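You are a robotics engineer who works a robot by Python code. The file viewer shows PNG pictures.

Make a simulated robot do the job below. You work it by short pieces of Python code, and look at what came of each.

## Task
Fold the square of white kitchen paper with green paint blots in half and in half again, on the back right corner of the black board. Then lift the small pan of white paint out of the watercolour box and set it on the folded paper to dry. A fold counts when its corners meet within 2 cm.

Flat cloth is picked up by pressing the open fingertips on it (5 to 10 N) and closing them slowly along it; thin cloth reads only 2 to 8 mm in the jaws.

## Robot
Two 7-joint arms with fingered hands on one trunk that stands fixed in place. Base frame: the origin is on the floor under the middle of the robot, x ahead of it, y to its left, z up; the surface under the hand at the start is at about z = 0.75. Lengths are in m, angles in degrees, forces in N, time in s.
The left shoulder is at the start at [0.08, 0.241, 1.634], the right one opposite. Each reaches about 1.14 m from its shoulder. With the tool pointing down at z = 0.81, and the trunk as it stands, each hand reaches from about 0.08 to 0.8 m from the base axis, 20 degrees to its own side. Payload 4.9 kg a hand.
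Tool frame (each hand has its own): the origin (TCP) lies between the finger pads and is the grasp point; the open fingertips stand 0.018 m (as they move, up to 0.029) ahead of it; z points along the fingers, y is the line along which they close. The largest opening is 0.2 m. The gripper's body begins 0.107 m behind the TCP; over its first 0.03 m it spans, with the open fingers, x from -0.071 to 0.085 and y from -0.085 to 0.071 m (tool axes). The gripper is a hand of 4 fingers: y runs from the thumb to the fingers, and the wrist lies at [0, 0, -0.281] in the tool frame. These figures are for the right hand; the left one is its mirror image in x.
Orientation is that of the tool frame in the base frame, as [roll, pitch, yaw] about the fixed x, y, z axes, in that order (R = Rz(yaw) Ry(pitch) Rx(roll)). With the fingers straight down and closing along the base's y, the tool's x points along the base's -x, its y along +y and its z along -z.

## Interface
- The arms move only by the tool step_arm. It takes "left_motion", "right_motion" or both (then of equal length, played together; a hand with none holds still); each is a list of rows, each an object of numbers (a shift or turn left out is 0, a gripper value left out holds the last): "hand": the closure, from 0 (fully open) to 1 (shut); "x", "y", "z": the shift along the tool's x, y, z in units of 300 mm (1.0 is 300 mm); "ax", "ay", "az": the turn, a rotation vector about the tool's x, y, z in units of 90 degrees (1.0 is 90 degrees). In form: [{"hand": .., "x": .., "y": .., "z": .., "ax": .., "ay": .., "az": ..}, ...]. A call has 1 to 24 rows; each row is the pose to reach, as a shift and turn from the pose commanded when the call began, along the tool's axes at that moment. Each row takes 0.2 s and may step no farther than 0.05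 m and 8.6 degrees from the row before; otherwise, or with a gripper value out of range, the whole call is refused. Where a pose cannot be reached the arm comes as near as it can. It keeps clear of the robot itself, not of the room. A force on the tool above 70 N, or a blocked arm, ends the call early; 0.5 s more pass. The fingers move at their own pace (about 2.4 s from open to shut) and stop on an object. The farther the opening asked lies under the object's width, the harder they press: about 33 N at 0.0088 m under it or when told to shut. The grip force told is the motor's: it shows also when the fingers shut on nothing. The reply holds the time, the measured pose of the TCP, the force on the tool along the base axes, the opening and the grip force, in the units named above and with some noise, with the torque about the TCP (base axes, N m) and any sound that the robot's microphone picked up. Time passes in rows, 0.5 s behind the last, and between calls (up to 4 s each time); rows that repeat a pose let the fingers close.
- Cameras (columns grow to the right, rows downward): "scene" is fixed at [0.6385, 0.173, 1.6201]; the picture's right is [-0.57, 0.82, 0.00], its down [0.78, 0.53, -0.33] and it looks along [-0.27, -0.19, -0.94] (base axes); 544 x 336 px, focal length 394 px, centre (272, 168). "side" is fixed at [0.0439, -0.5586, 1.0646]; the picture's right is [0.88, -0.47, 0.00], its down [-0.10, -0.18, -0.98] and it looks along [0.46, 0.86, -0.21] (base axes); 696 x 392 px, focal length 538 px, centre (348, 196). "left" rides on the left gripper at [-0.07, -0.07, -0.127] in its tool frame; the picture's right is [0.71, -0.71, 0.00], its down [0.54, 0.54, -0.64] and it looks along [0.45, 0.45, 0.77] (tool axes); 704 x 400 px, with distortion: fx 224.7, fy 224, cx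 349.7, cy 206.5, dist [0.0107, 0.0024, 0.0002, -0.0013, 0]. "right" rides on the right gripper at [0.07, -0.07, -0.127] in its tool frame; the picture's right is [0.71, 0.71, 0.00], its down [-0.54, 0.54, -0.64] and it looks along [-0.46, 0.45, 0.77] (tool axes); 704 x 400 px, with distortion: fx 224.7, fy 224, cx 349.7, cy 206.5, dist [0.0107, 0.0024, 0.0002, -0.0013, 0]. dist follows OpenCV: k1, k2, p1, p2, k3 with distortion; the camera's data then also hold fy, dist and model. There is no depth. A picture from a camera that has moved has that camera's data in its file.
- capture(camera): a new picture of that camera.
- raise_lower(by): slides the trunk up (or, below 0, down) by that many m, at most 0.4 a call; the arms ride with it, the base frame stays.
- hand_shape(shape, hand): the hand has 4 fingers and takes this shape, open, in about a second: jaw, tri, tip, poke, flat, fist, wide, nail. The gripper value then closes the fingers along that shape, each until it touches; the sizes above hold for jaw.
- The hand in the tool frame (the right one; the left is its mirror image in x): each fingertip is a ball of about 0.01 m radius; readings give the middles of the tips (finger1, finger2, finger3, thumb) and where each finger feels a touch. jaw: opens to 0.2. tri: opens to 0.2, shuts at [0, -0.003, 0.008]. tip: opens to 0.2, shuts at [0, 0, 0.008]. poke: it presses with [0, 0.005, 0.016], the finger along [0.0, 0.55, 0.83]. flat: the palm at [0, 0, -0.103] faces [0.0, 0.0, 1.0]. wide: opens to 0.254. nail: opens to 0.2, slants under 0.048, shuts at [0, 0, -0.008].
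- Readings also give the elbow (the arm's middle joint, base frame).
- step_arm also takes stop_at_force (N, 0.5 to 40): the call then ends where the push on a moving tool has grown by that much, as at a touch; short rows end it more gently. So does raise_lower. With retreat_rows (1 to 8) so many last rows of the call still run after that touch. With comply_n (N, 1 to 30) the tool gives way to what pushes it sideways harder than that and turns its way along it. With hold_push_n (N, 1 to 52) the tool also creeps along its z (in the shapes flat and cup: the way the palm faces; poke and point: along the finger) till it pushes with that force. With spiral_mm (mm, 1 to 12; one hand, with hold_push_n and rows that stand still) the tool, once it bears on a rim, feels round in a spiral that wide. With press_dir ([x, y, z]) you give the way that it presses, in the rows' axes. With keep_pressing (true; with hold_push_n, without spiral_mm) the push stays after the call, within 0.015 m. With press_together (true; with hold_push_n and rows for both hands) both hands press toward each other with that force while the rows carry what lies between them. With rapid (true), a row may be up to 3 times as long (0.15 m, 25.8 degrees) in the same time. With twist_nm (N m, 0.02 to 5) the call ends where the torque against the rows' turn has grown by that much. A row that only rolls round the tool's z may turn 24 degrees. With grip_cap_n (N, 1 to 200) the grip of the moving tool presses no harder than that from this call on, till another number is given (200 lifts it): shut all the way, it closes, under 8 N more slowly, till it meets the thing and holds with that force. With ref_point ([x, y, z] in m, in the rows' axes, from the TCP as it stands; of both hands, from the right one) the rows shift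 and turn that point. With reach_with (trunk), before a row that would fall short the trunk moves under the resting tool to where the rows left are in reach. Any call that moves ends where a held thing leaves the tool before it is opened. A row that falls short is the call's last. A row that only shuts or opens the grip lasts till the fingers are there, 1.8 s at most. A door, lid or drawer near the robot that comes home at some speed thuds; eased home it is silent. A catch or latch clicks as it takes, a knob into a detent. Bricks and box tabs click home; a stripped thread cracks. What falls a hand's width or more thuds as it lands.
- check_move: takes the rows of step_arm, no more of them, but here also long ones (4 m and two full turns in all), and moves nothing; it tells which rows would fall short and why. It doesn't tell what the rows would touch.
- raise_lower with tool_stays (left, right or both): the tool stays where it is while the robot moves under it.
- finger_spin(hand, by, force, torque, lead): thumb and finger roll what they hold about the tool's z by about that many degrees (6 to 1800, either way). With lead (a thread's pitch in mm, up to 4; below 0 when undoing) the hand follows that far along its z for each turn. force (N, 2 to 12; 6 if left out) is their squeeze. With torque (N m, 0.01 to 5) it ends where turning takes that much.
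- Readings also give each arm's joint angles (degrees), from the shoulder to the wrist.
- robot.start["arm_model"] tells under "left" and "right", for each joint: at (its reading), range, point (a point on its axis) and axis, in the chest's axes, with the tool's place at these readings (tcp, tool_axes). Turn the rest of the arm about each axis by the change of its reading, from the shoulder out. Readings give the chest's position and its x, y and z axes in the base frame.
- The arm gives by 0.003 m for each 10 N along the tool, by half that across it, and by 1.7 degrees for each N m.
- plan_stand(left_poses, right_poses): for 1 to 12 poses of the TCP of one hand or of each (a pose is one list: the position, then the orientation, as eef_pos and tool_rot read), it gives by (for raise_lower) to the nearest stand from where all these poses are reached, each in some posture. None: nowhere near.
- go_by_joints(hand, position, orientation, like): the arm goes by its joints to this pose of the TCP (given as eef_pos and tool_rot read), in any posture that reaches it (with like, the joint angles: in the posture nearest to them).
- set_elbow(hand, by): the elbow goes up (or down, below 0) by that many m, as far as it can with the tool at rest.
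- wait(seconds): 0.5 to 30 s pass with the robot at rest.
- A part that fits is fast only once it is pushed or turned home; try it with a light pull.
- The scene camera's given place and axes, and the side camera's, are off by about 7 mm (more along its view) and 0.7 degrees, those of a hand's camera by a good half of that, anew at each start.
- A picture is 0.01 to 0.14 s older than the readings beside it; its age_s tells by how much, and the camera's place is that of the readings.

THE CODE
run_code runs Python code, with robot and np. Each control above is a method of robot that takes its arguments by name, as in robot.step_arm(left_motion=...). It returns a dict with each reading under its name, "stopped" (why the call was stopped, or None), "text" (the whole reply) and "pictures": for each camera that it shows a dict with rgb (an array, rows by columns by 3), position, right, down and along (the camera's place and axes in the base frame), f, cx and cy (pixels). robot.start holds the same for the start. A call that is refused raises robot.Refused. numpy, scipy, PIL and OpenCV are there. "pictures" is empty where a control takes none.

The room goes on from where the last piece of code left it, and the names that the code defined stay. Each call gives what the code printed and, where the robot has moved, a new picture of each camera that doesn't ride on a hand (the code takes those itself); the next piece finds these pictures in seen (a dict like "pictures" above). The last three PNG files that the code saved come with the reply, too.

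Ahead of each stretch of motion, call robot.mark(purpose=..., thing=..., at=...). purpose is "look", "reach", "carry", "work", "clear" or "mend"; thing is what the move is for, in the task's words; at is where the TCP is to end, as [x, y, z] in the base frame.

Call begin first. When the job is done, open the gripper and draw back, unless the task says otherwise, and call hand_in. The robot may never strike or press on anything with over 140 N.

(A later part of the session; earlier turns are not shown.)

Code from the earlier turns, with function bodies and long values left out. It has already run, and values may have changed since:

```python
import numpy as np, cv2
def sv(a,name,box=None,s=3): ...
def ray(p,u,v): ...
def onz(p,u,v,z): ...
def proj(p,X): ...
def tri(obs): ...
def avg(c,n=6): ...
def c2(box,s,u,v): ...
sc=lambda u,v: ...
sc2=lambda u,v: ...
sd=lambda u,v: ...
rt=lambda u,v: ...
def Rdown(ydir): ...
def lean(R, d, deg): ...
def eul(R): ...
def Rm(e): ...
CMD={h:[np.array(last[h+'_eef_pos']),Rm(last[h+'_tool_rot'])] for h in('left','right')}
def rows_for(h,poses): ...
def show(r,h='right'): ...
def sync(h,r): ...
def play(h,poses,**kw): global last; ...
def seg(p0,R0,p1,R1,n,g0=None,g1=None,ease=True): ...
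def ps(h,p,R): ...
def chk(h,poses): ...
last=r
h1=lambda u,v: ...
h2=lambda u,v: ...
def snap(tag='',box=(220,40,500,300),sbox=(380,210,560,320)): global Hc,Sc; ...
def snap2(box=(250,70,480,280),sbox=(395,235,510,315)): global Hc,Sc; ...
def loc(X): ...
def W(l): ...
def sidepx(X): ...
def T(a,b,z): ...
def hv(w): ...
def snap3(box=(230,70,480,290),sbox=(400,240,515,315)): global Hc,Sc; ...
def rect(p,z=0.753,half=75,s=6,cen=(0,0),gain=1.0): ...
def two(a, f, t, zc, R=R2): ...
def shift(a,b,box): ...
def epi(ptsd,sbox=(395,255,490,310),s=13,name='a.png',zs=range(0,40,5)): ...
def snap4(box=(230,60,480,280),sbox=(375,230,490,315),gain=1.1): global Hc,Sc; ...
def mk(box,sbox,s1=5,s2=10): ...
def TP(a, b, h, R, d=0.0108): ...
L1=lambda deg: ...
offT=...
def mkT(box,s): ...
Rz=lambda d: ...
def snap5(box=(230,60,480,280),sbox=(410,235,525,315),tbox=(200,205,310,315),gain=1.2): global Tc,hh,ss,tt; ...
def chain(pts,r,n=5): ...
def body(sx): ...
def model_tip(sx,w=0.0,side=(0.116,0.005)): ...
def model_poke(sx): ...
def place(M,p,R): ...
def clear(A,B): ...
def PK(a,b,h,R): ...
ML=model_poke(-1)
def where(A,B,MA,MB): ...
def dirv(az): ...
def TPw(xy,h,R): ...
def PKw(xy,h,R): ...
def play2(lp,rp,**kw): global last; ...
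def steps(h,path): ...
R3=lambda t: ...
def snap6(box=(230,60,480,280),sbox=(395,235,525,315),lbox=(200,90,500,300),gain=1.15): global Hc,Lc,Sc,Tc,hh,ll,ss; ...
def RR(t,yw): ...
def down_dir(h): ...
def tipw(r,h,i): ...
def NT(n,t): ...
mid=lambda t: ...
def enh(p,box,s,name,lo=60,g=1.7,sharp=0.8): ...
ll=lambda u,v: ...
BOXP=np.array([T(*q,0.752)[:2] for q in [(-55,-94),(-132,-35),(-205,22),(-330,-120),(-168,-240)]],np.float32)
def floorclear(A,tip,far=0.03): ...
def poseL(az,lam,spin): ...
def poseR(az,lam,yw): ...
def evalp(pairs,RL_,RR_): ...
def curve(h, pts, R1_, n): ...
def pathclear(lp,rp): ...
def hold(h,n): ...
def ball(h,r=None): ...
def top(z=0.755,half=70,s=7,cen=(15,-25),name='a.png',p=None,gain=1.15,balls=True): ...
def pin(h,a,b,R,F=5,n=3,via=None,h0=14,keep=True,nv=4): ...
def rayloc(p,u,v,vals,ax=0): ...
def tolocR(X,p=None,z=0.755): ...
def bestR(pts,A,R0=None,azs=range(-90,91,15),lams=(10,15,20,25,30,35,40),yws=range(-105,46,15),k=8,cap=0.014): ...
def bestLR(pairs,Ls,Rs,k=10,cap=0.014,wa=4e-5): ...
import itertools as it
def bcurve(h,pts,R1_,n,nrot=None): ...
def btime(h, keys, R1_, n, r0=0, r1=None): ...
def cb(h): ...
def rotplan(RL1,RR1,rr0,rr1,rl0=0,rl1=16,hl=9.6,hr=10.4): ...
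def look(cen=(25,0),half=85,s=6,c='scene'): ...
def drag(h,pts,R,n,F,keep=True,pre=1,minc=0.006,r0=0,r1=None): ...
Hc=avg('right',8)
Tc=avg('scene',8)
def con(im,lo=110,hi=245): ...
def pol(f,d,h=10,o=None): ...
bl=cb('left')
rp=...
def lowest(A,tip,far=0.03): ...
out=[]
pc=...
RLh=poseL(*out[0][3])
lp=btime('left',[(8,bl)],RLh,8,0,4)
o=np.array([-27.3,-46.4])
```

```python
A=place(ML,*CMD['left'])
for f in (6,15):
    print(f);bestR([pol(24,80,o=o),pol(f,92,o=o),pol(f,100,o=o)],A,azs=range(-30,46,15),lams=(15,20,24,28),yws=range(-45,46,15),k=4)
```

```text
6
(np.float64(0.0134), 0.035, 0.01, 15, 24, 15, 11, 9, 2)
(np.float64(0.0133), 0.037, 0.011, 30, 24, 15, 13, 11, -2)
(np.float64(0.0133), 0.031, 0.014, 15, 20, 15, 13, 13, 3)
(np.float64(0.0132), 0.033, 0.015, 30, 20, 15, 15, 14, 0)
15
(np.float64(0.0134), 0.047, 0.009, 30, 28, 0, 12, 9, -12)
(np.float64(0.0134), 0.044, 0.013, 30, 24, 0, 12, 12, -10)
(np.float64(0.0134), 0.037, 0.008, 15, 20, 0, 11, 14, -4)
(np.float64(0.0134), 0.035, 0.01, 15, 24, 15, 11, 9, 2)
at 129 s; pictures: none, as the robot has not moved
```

```python
RRh=poseR(18,23,14)
r=drag('right',[pol(53,50,o=o),pol(42,66,o=o),pol(25,80,o=o),pol(8,92,o=o)],RRh,14,1.5,pre=1)
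look(cen=(15,-5))
```

```text
clear 0.013 0.003 (np.float64(0.008), np.float64(1.0))
t 132.8 stopped None | pos [0.6089, 0.029, 0.7693] rot [-157.0, 1.5, 64.9] F [0.5, 0.2, 0.6] w 0.0 gf 0.0
[-26.9835 -46.5368  10.1293] [ 61.7785 -33.8527   9.8612] [-0.3, 0.3, 9.9]
at 133 s; pictures: scene, side, b.png, a.png, c.png
```

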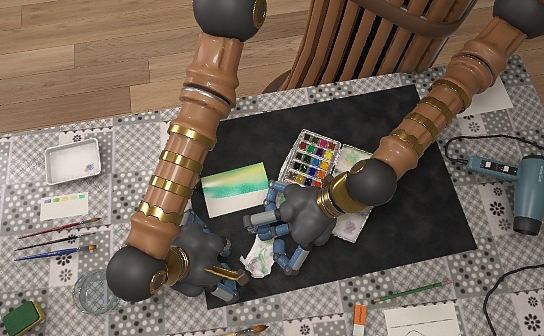

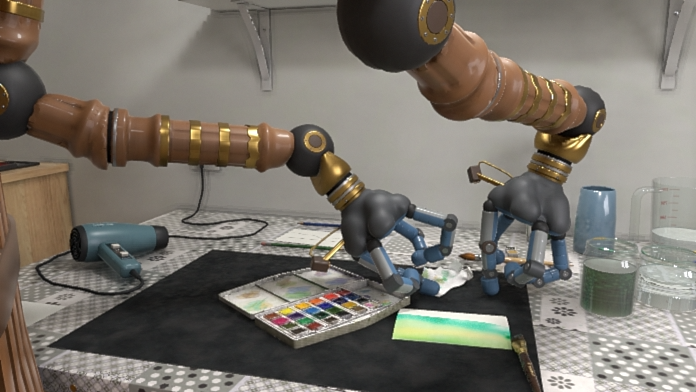

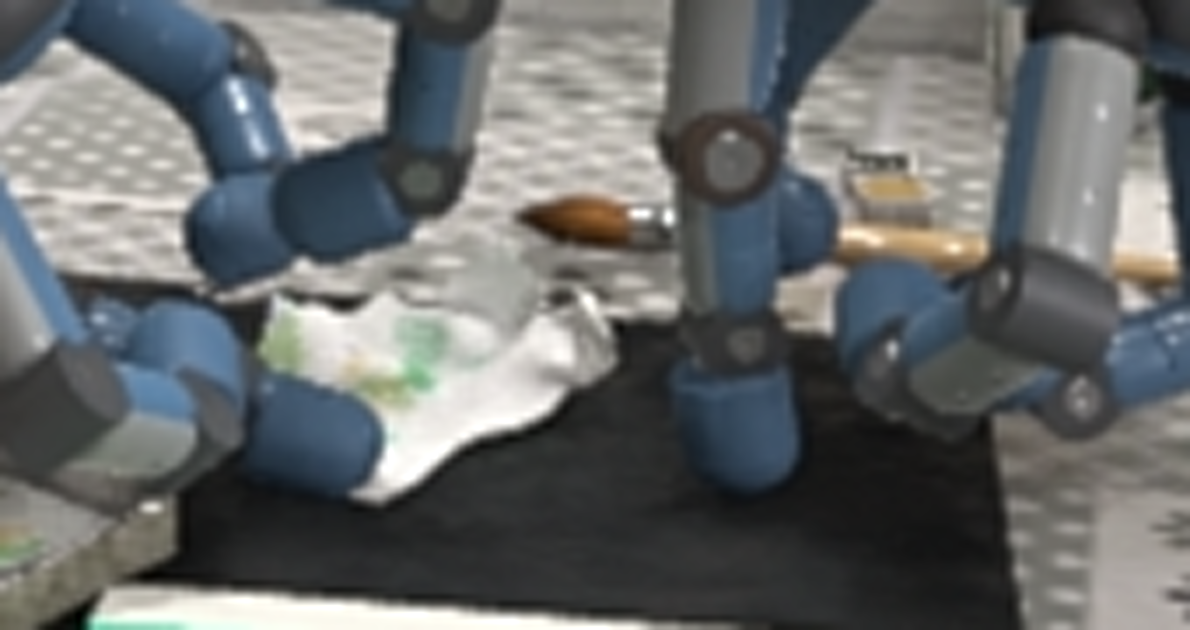

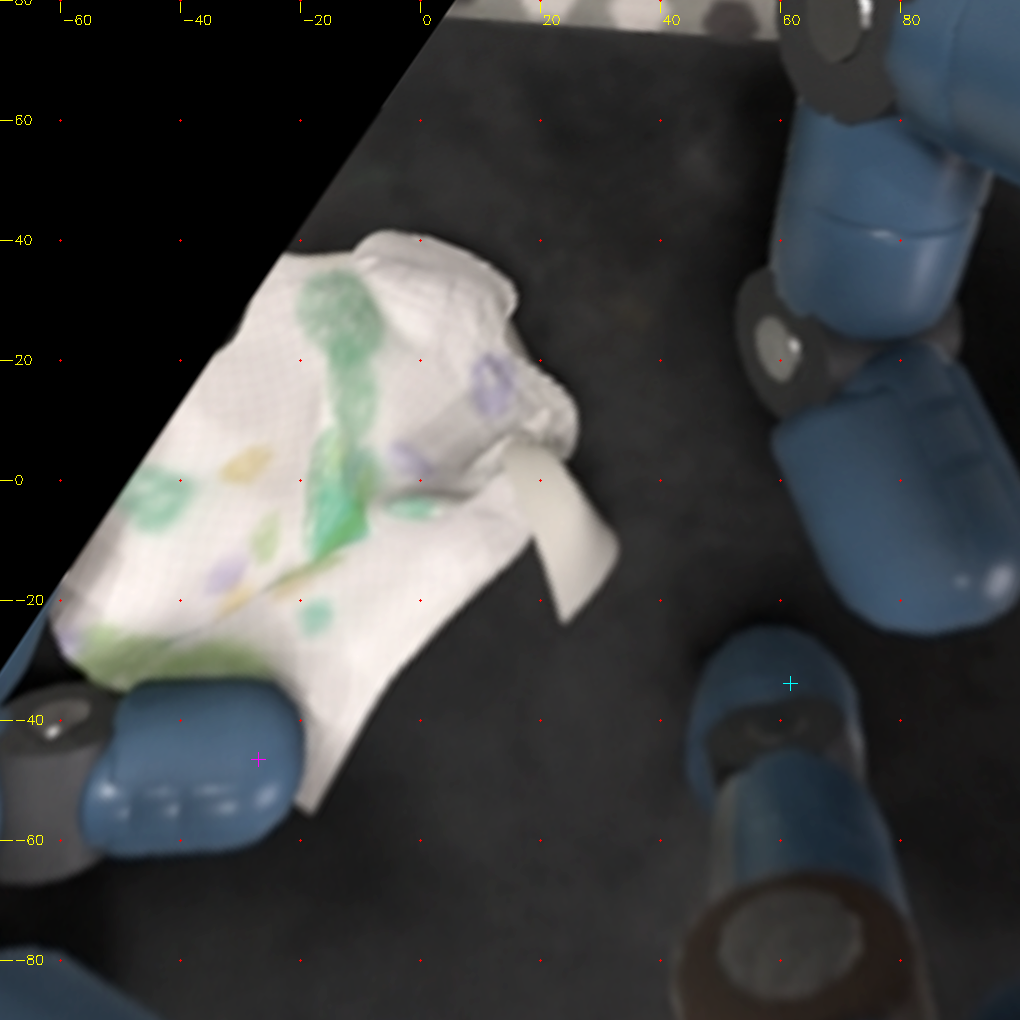

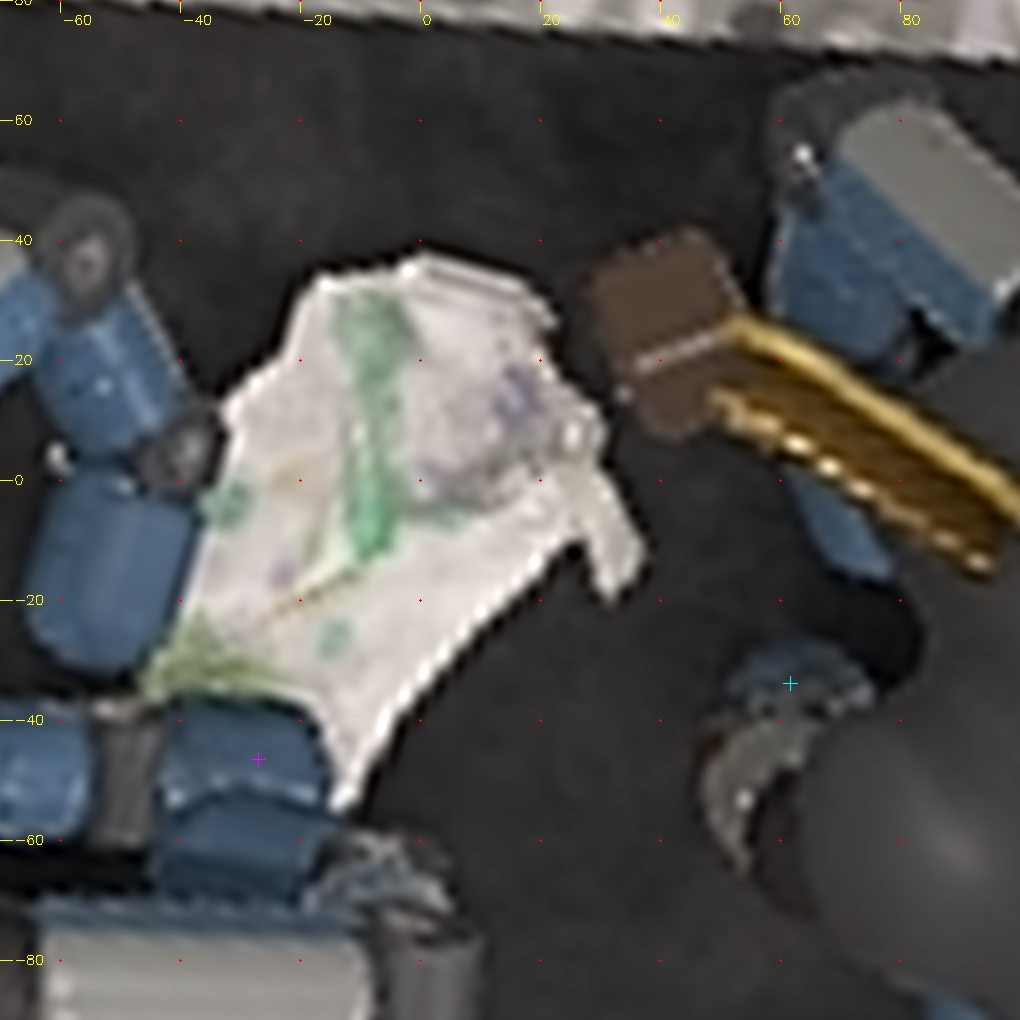

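```python
def rr(p,a,b,z=0.755,o=(0,0)):
    u,v=proj(p,T(a,b,z)); return (p,u+o[0],v+o[1])
def t2(h,t,s=None):
    obs=[rr(Hc,*h),rr(Tc,*t,o=offT)]
    if s is not None: obs.append(s)
    X,e=tri(obs); return np.round(loc(X),1),e
print('C',t2((-18.5,-55),(-14,-54.5)))
print('B tip',t2((24,-24),(32,-20)),'bend',t2((33,-12),(38,-12)),'root',t2((18.5,-9),(25,-9.5)),'top',t2((15,4),(25,4)))
print('bigp',t2((12,16),(16,14)),'round',t2((-13,28),(-8,25)),'centre',t2((-13,-6),(-9,-8)),'tealbig',t2((-44,-3),(-32,-4)),'back',t2((16,30),(22,27)),t2((-5,41),(0,37)))
print(loc(np.array(Hc['position'])))
sv(avg('side',8),'a.png',(415,245,490,300),16)
sv(np.clip(avg('left',6)['rgb']*1.1,0,255).astype(np.uint8),'b.png',(300,140,460,300),6)
sv(con(avg('right',8)['rgb'],60,240),'c.png',(230,0,400,140),7)
```

```text
C (array([-16.5, -52. ,   8.5]), [0.0003, 0.0003])
B tip (array([ 27.1, -14.4,  30.4]), [0.0017, 0.0017]) bend (array([34.1, -9. , 14. ]), [0.0012, 0.0012]) root (array([21.1, -5.3, 19.4]), [0.0014, 0.0014]) top (array([20.6, 11.1, 46. ]), [0.0015, 0.0015])
bigp (array([13.4, 16.8, 13.4]), [0.0005, 0.0005]) round (array([-10.1,  27.8,  13.3]), [0.0006, 0.0006]) centre (array([-11.5,  -5.6,   7. ]), [0.0007, 0.0007]) tealbig (array([-33.9,   0.7,  23.1]), [0.0011, 0.0011]) back (array([19. , 30.7, 31.7]), [0.0001, 0.0001]) (array([-2. , 39.8, 16.6]), [0.0007, 0.0007])
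[ 32.6321  34.49   158.7   ]
at 133 s; pictures: a.png, b.png, c.png
```

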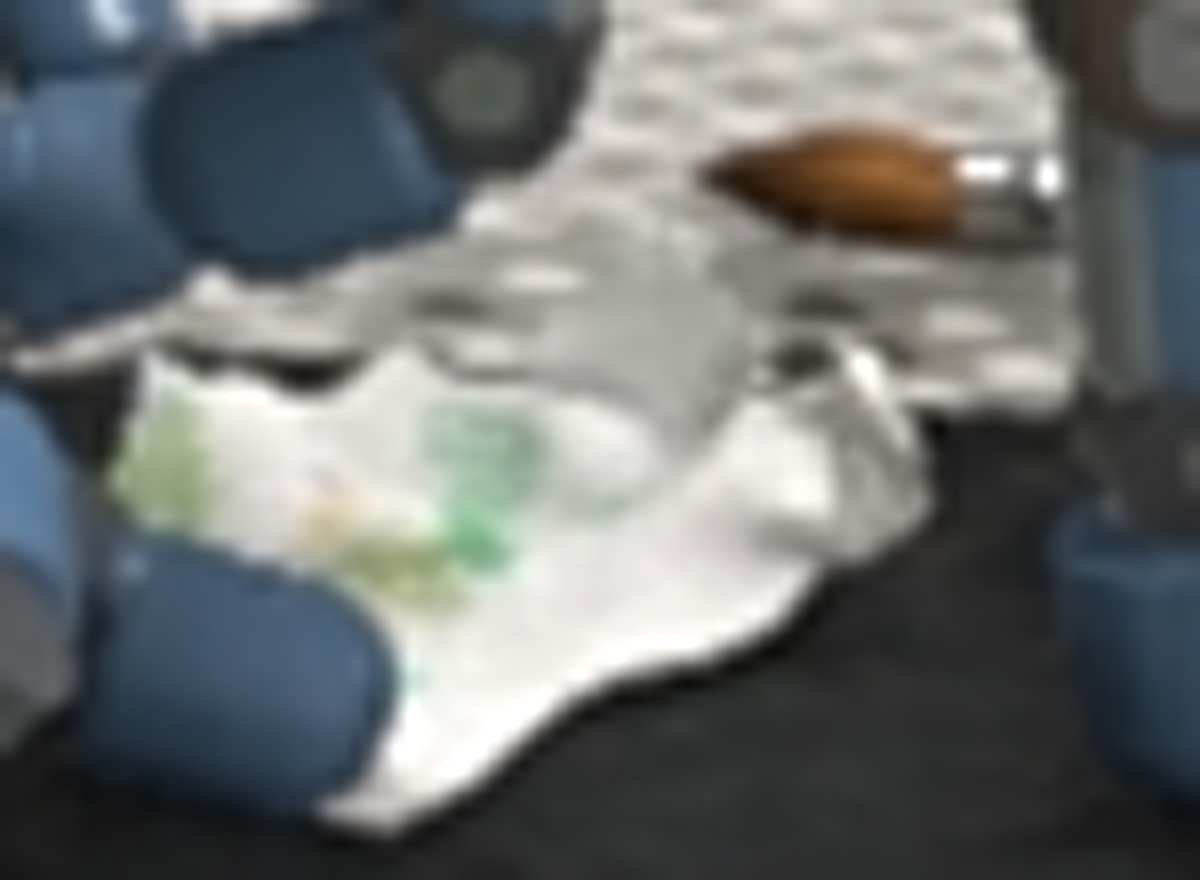

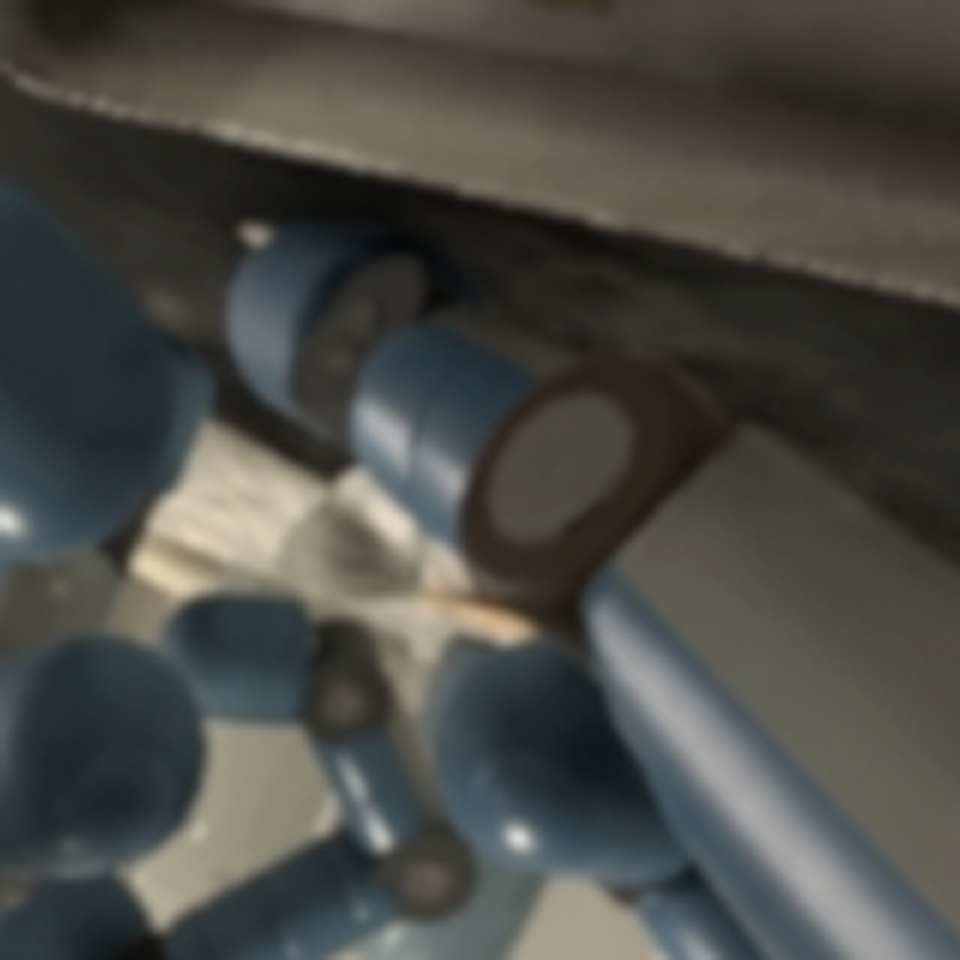

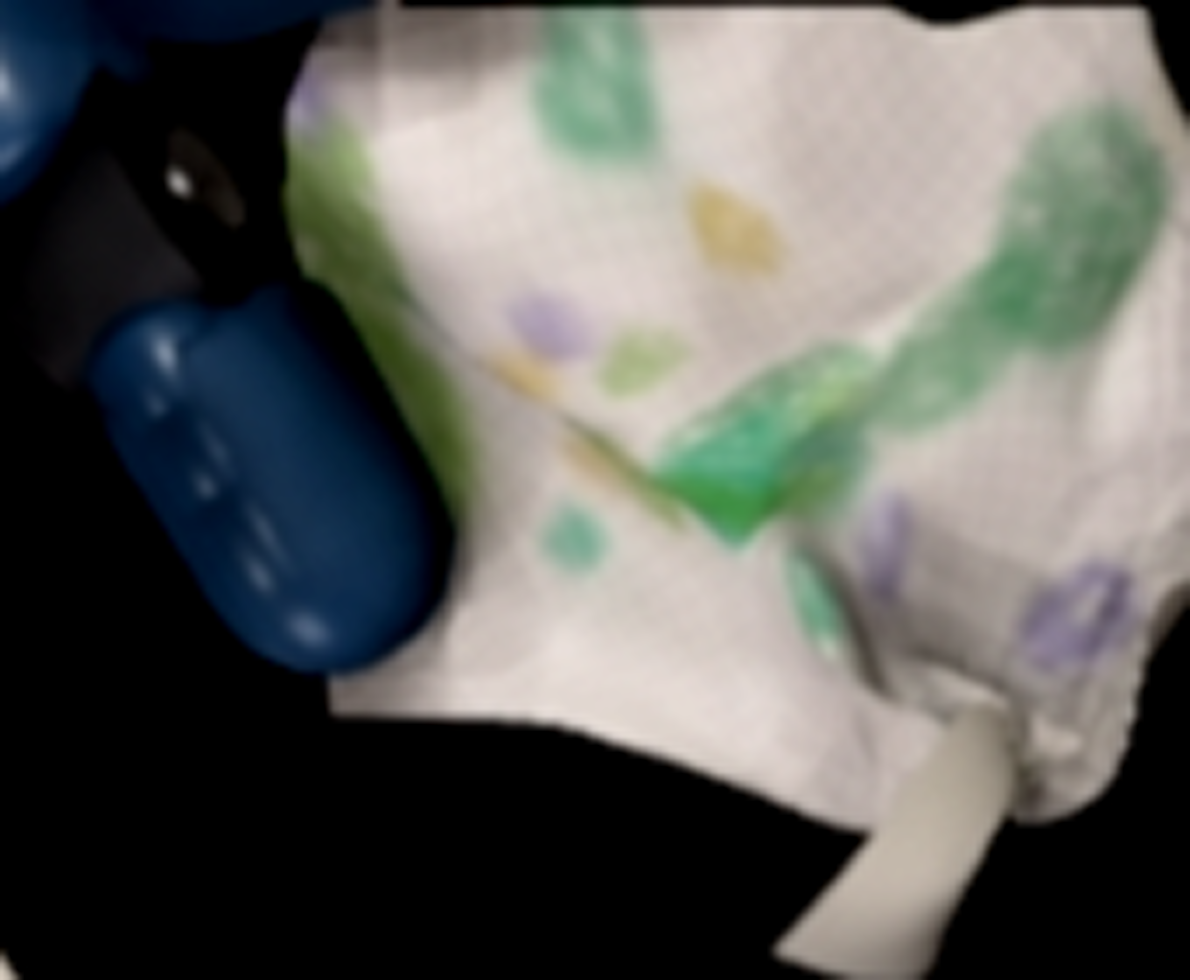

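```python
RRi=poseR(18,28,10)
rp=btime('right',[(2,(48,-40,24)),(4,(22,-34,34)),(6,(12,-17,33)),(8,(19,-7,28)),(10,(31,-1,19)),(12,(39,3,11))],RRi,12,2,6)
pc=pathclear(hold('left',12),rp);print(pc,steps('right',rp));chk('right',rp)
robot.mark(purpose='mend',thing='kitchen paper: lay out the curled corner',at=[float(x) for x in rp[-1][0]])
if pc[0].min()>0.006 and pc[1].min()>0.002:
    r=play('right',rp);print(ball('left'),ball('right'));look(cen=(15,-5))
```

```text
(array([0.033, 0.024, 0.013, 0.008, 0.013, 0.019, 0.025, 0.031, 0.037,
       0.042, 0.046, 0.05 ]), array([0.003, 0.003, 0.003, 0.003, 0.003, 0.003, 0.003, 0.003, 0.003,
       0.003, 0.003, 0.003])) (np.float64(0.015), np.float64(1.8))
every row is in reach
right fingertips at the last pose, as now bent (base frame): [[0.646, 0.097, 0.801], [0.656, 0.052, 0.787], [0.614, 0.037, 0.806], [0.61, 0.075, 0.762]]
t 135.8 stopped None | pos [0.614, 0.0739, 0.7694] rot [-152.2, 4.1, 61.9] F [-0.3, 0.4, -0.1] w 0.0 gf 0.0
[-27.2189 -46.5758   9.5353] [36.7029  3.8644 10.276 ]
at 136 s; pictures: scene, side, b.png, a.png, c.png
```

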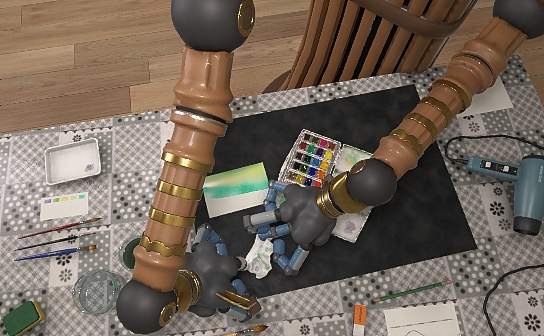

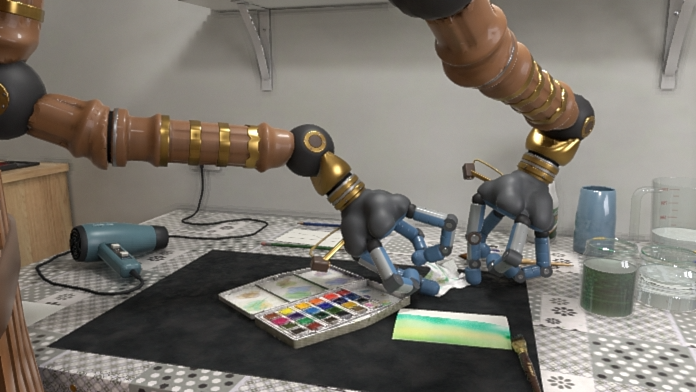

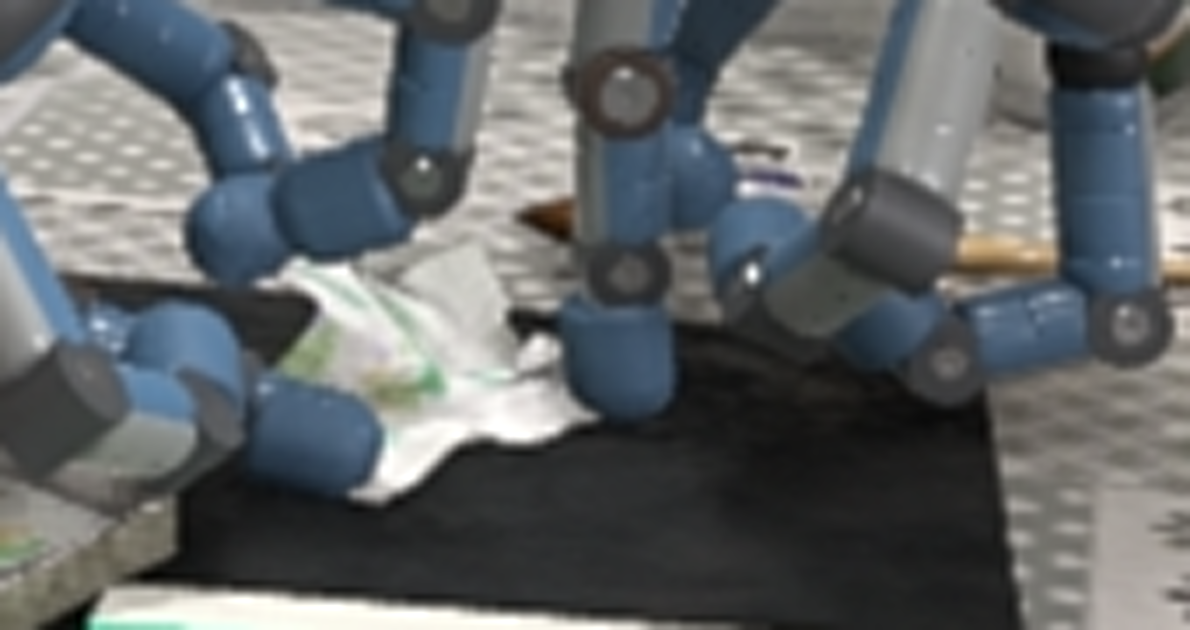

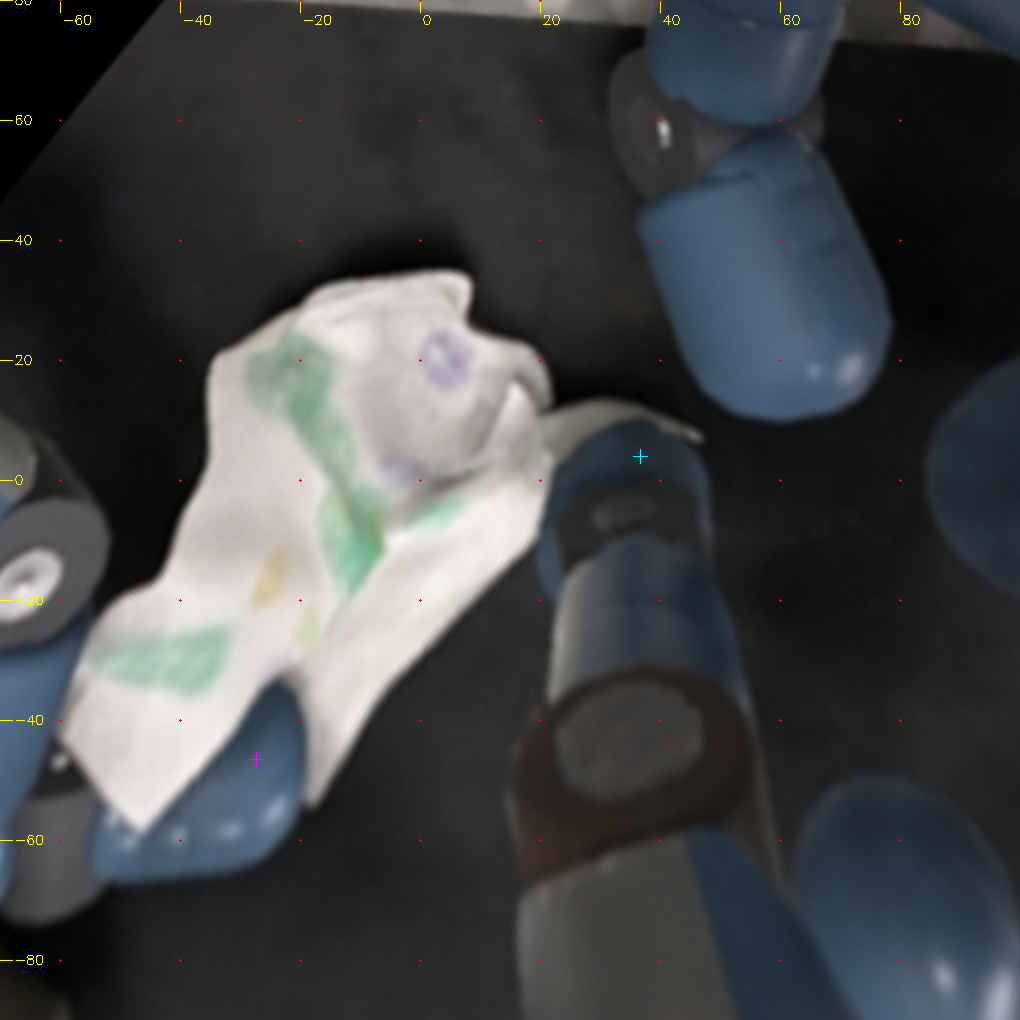

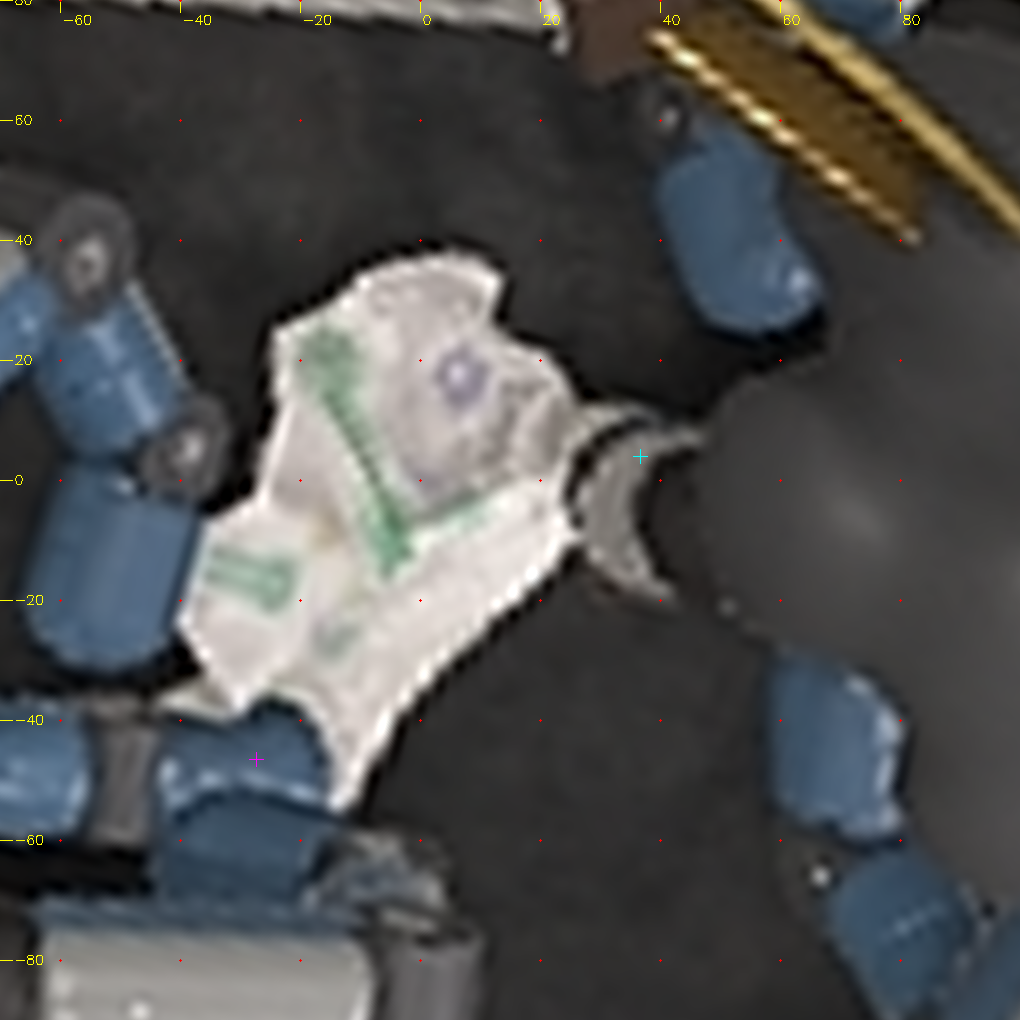

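```python
robot.mark(purpose='mend',thing='kitchen paper: pull the front edge straight',at=[float(x) for x in PK(48,11,10,RRi)])
sync('right',last)
r=play('right',hold('right',2),hold_push_n=4,press_dir=down_dir('right'),keep_pressing=True)
b=cb('right');print(b)
r=drag('right',[(b[0]+11.5,b[1]+5)],RRi,4,4,pre=0)
look(cen=(15,-5))
```

```text
t 136.4 stopped None | pos [0.6127, 0.0729, 0.7685] rot [-152.2, 4.1, 61.9] F [-0.3, -0.5, 3.9] w 0.0 gf 0.1
[38.4257  2.2629  9.2265]
clear 0.051 0.003 (np.float64(0.004), np.float64(0.1))
t 137.8 stopped None | pos [0.6258, 0.0713, 0.768] rot [-152.2, 3.7, 61.4] F [-2.3, 1.3, 4.6] w 0.0 gf 0.1
[-26.9858 -46.3757   9.7351] [46.4145  8.185   8.6991] [1.6, -0.8, 9.7]
at 138 s; pictures: scene, side, b.png, a.png, c.png
```

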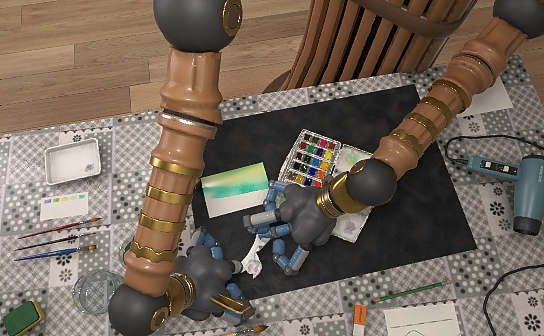

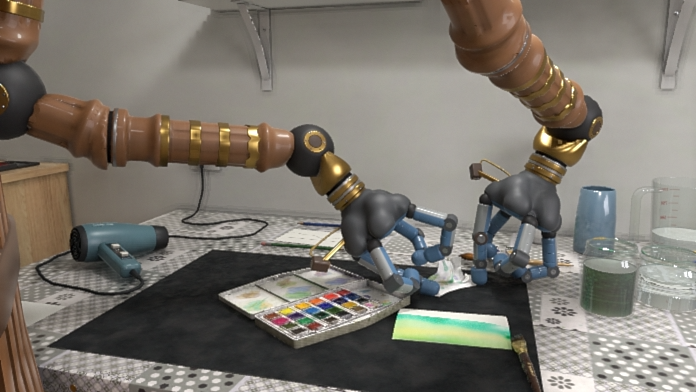

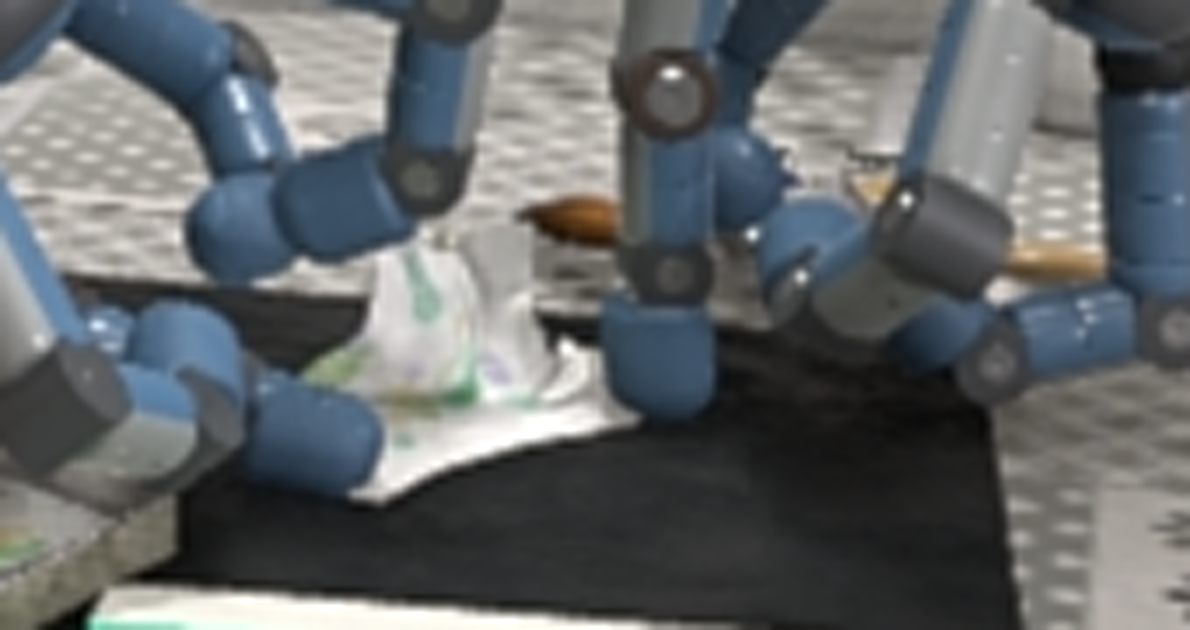

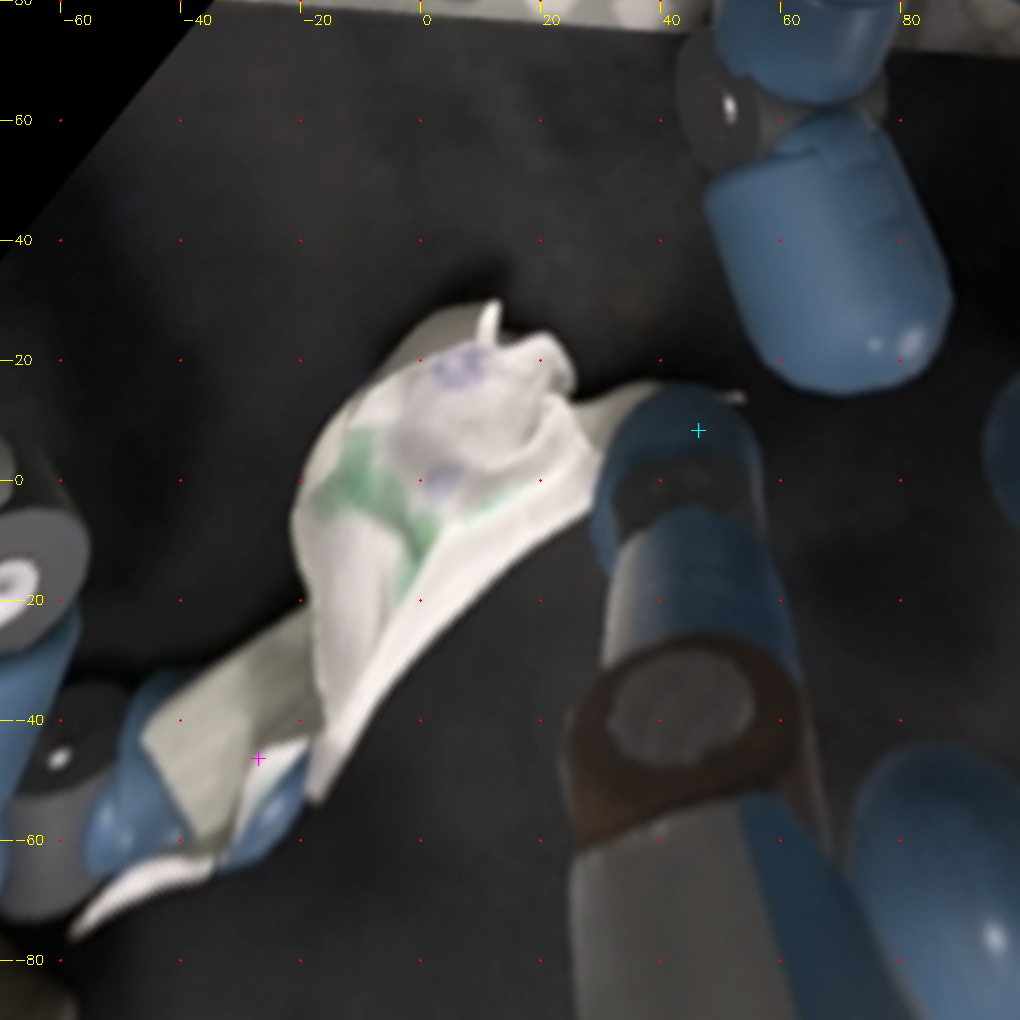

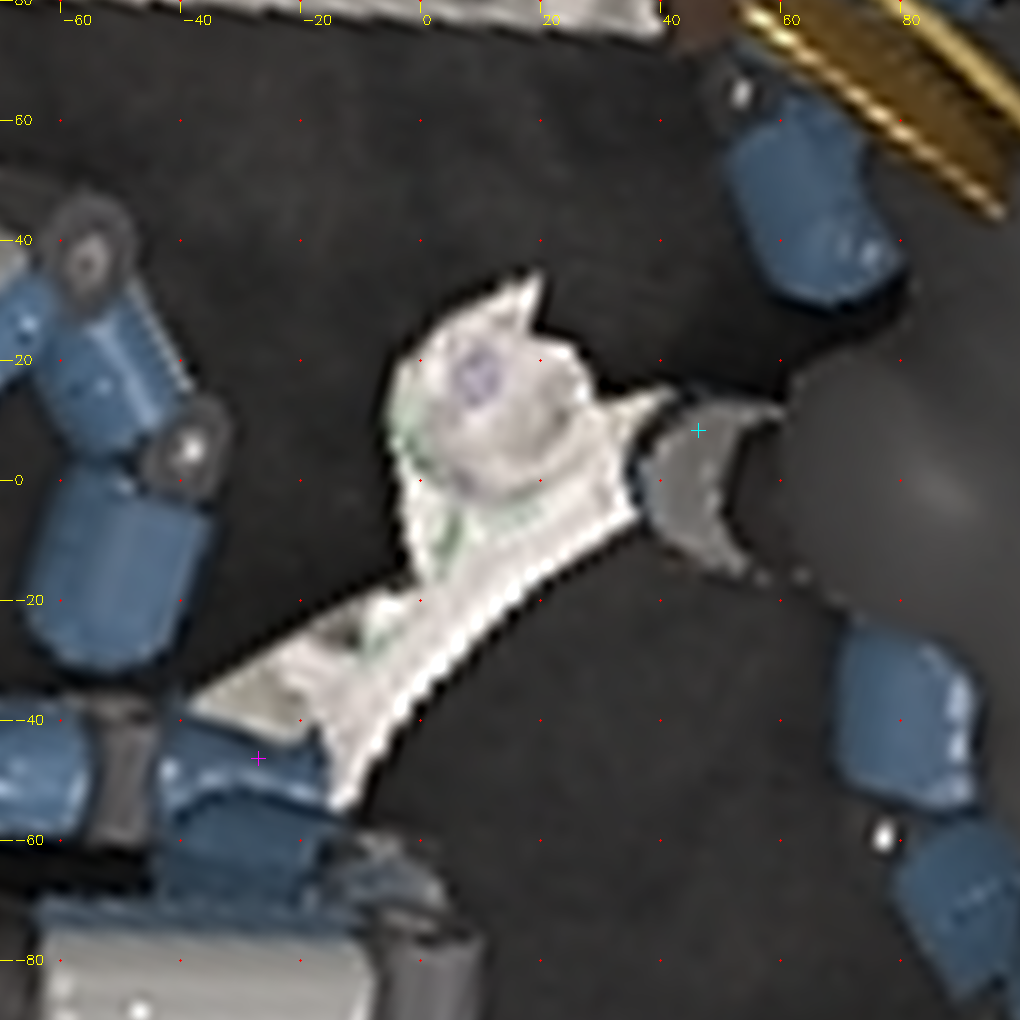

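```python
lp=btime('left',[(1,(-27,-46,13)),(3,(-46,-47,22)),(6,(-72,-44,48))],CMD['left'][1],6)
pc=pathclear(lp,hold('right',6));print(pc)
robot.mark(purpose='mend',thing='kitchen paper: release the pull',at=[float(x) for x in lp[-1][0]])
r=play('left',lp);print(r['right_ft_force']);look(cen=(15,-5))
```

```text
(array([0.062, 0.068, 0.077, 0.084, 0.092, 0.099]), array([0.004, 0.004, 0.004, 0.004, 0.004, 0.004]))
t 139.6 stopped None | pos [0.4891, 0.1119, 0.8028] rot [137.5, -5.5, 44.7] F [0.6, 0.2, 0.1] w 0.0002 gf 0.0
[0.3, -0.6, 3.6]
at 140 s; pictures: scene, side, b.png, a.png, c.png
```

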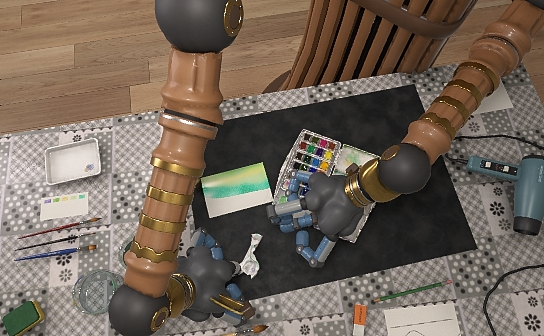

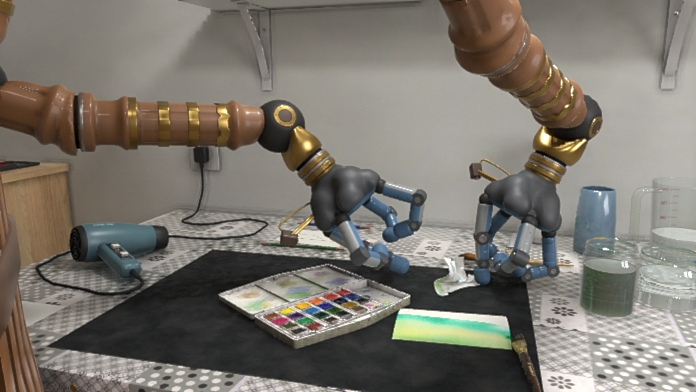

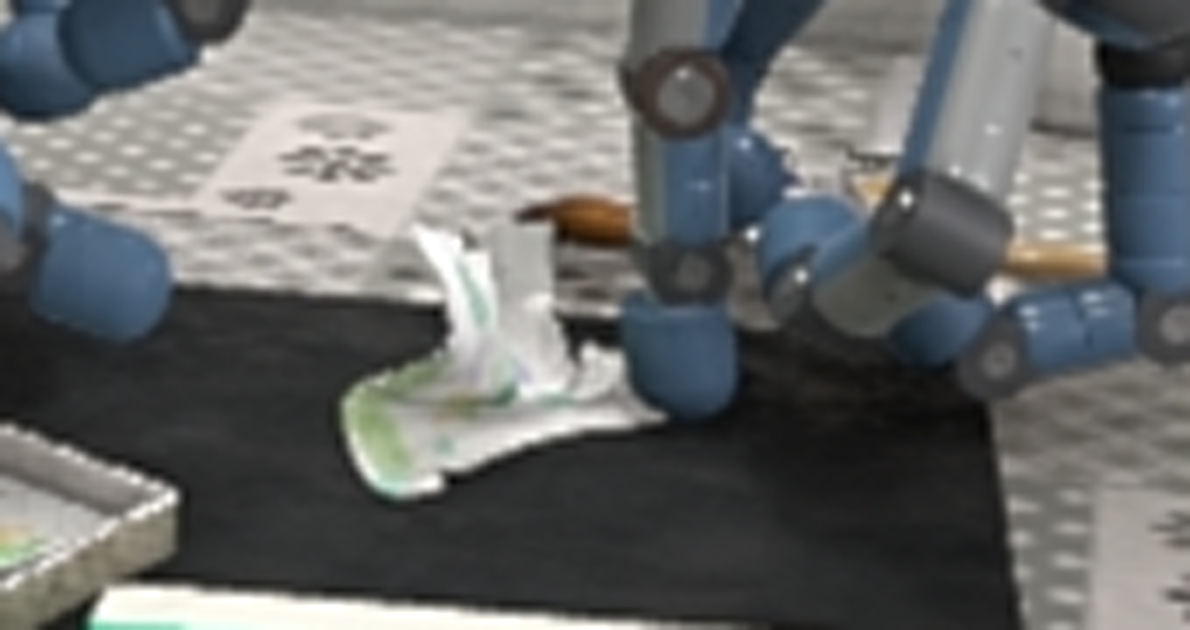

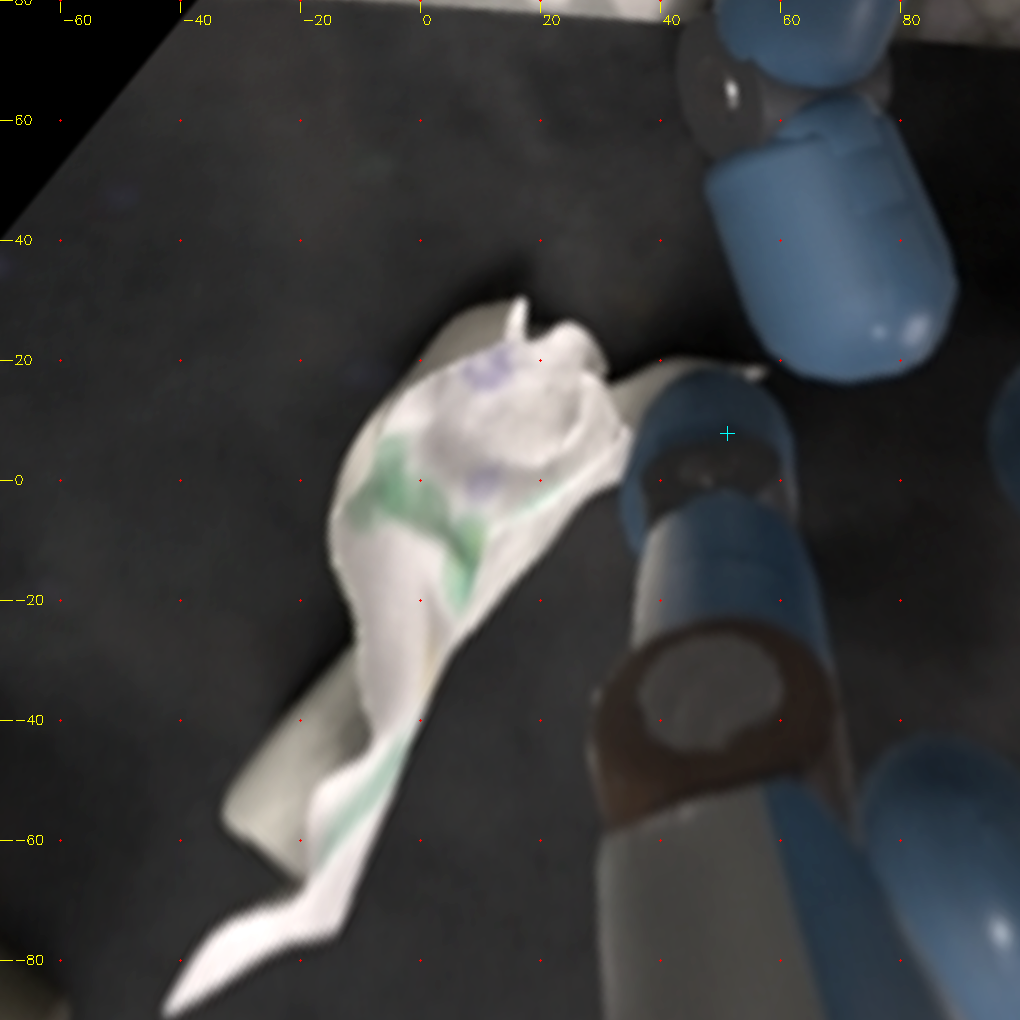

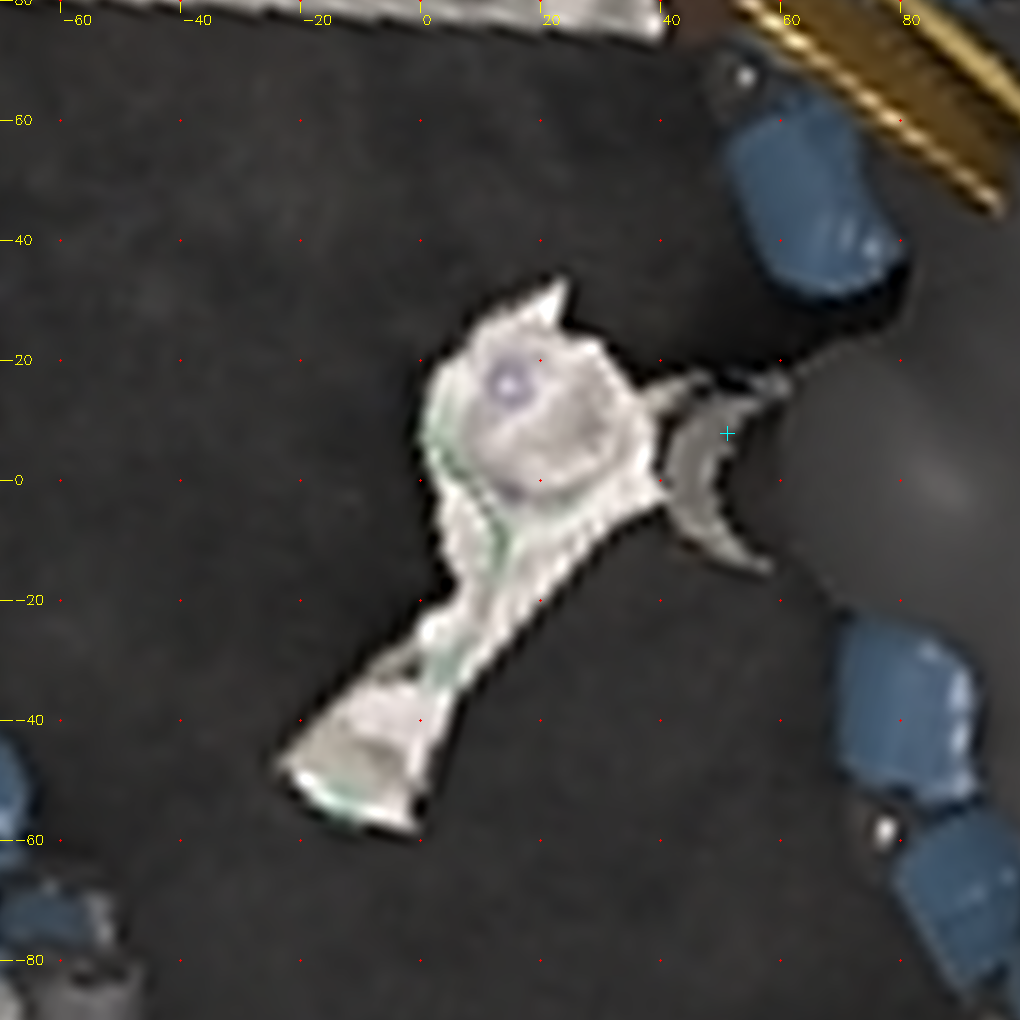

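```python
RRj=poseR(10,22,10)
rp=btime('right',[(2,(52,2,30)),(4,(44,-22,44)),(6,(26,-20,46)),(8,(6,-8,42)),(10,(-10,3,30)),(12,(-18,9,19))],RRj,12,0,6)
lp=btime('left',[(4,(-115,-30,80)),(9,(-175,-5,105))],CMD['left'][1],12)
pc=pathclear(lp,rp);print(pc,steps('right',rp),steps('left',lp));chk('right',rp);chk('left',lp)
robot.mark(purpose='mend',thing='kitchen paper: lay it on its back',at=[float(x) for x in rp[-1][0]])
if pc[0].min()>0.006 and pc[1].min()>0.002:
    r=play2(lp,rp);print(ball('left'),ball('right'));look(cen=(0,0))
```

```text
(array([0.104, 0.11 , 0.111, 0.112, 0.114, 0.113, 0.115, 0.117, 0.12 ,
       0.117, 0.114, 0.112]), array([0.017, 0.027, 0.037, 0.039, 0.044, 0.05 , 0.047, 0.044, 0.039,
       0.032, 0.026, 0.021])) (np.float64(0.015), np.float64(1.3)) (np.float64(0.014), np.float64(0.0))
every row is in reach
right fingertips at the last pose, as now bent (base frame): [[0.6, 0.135, 0.814], [0.611, 0.09, 0.801], [0.567, 0.075, 0.815], [0.572, 0.112, 0.772]]
every row is in reach
left fingertips at the last pose, as now bent (base frame): [[0.39, 0.2, 0.885], [0.43, 0.205, 0.911], [0.438, 0.248, 0.891], [0.439, 0.204, 0.854]]
t 142.5 stopped None | pos [0.4342, 0.2065, 0.8596] rot [137.5, -5.5, 44.7] F [0.0, 0.0, 0.5] w 0.0002 gf 0.1
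t 142.5 stopped None | pos [0.5709, 0.1118, 0.7783] rot [-158.0, -0.1, 61.0] F [0.1, -0.1, 0.2] w 0.0 gf 0.0
[-176.9176   -7.3245  101.7963] [-19.7048   6.1284  19.6812]
at 142 s; pictures: scene, side, b.png, a.png, c.png
```

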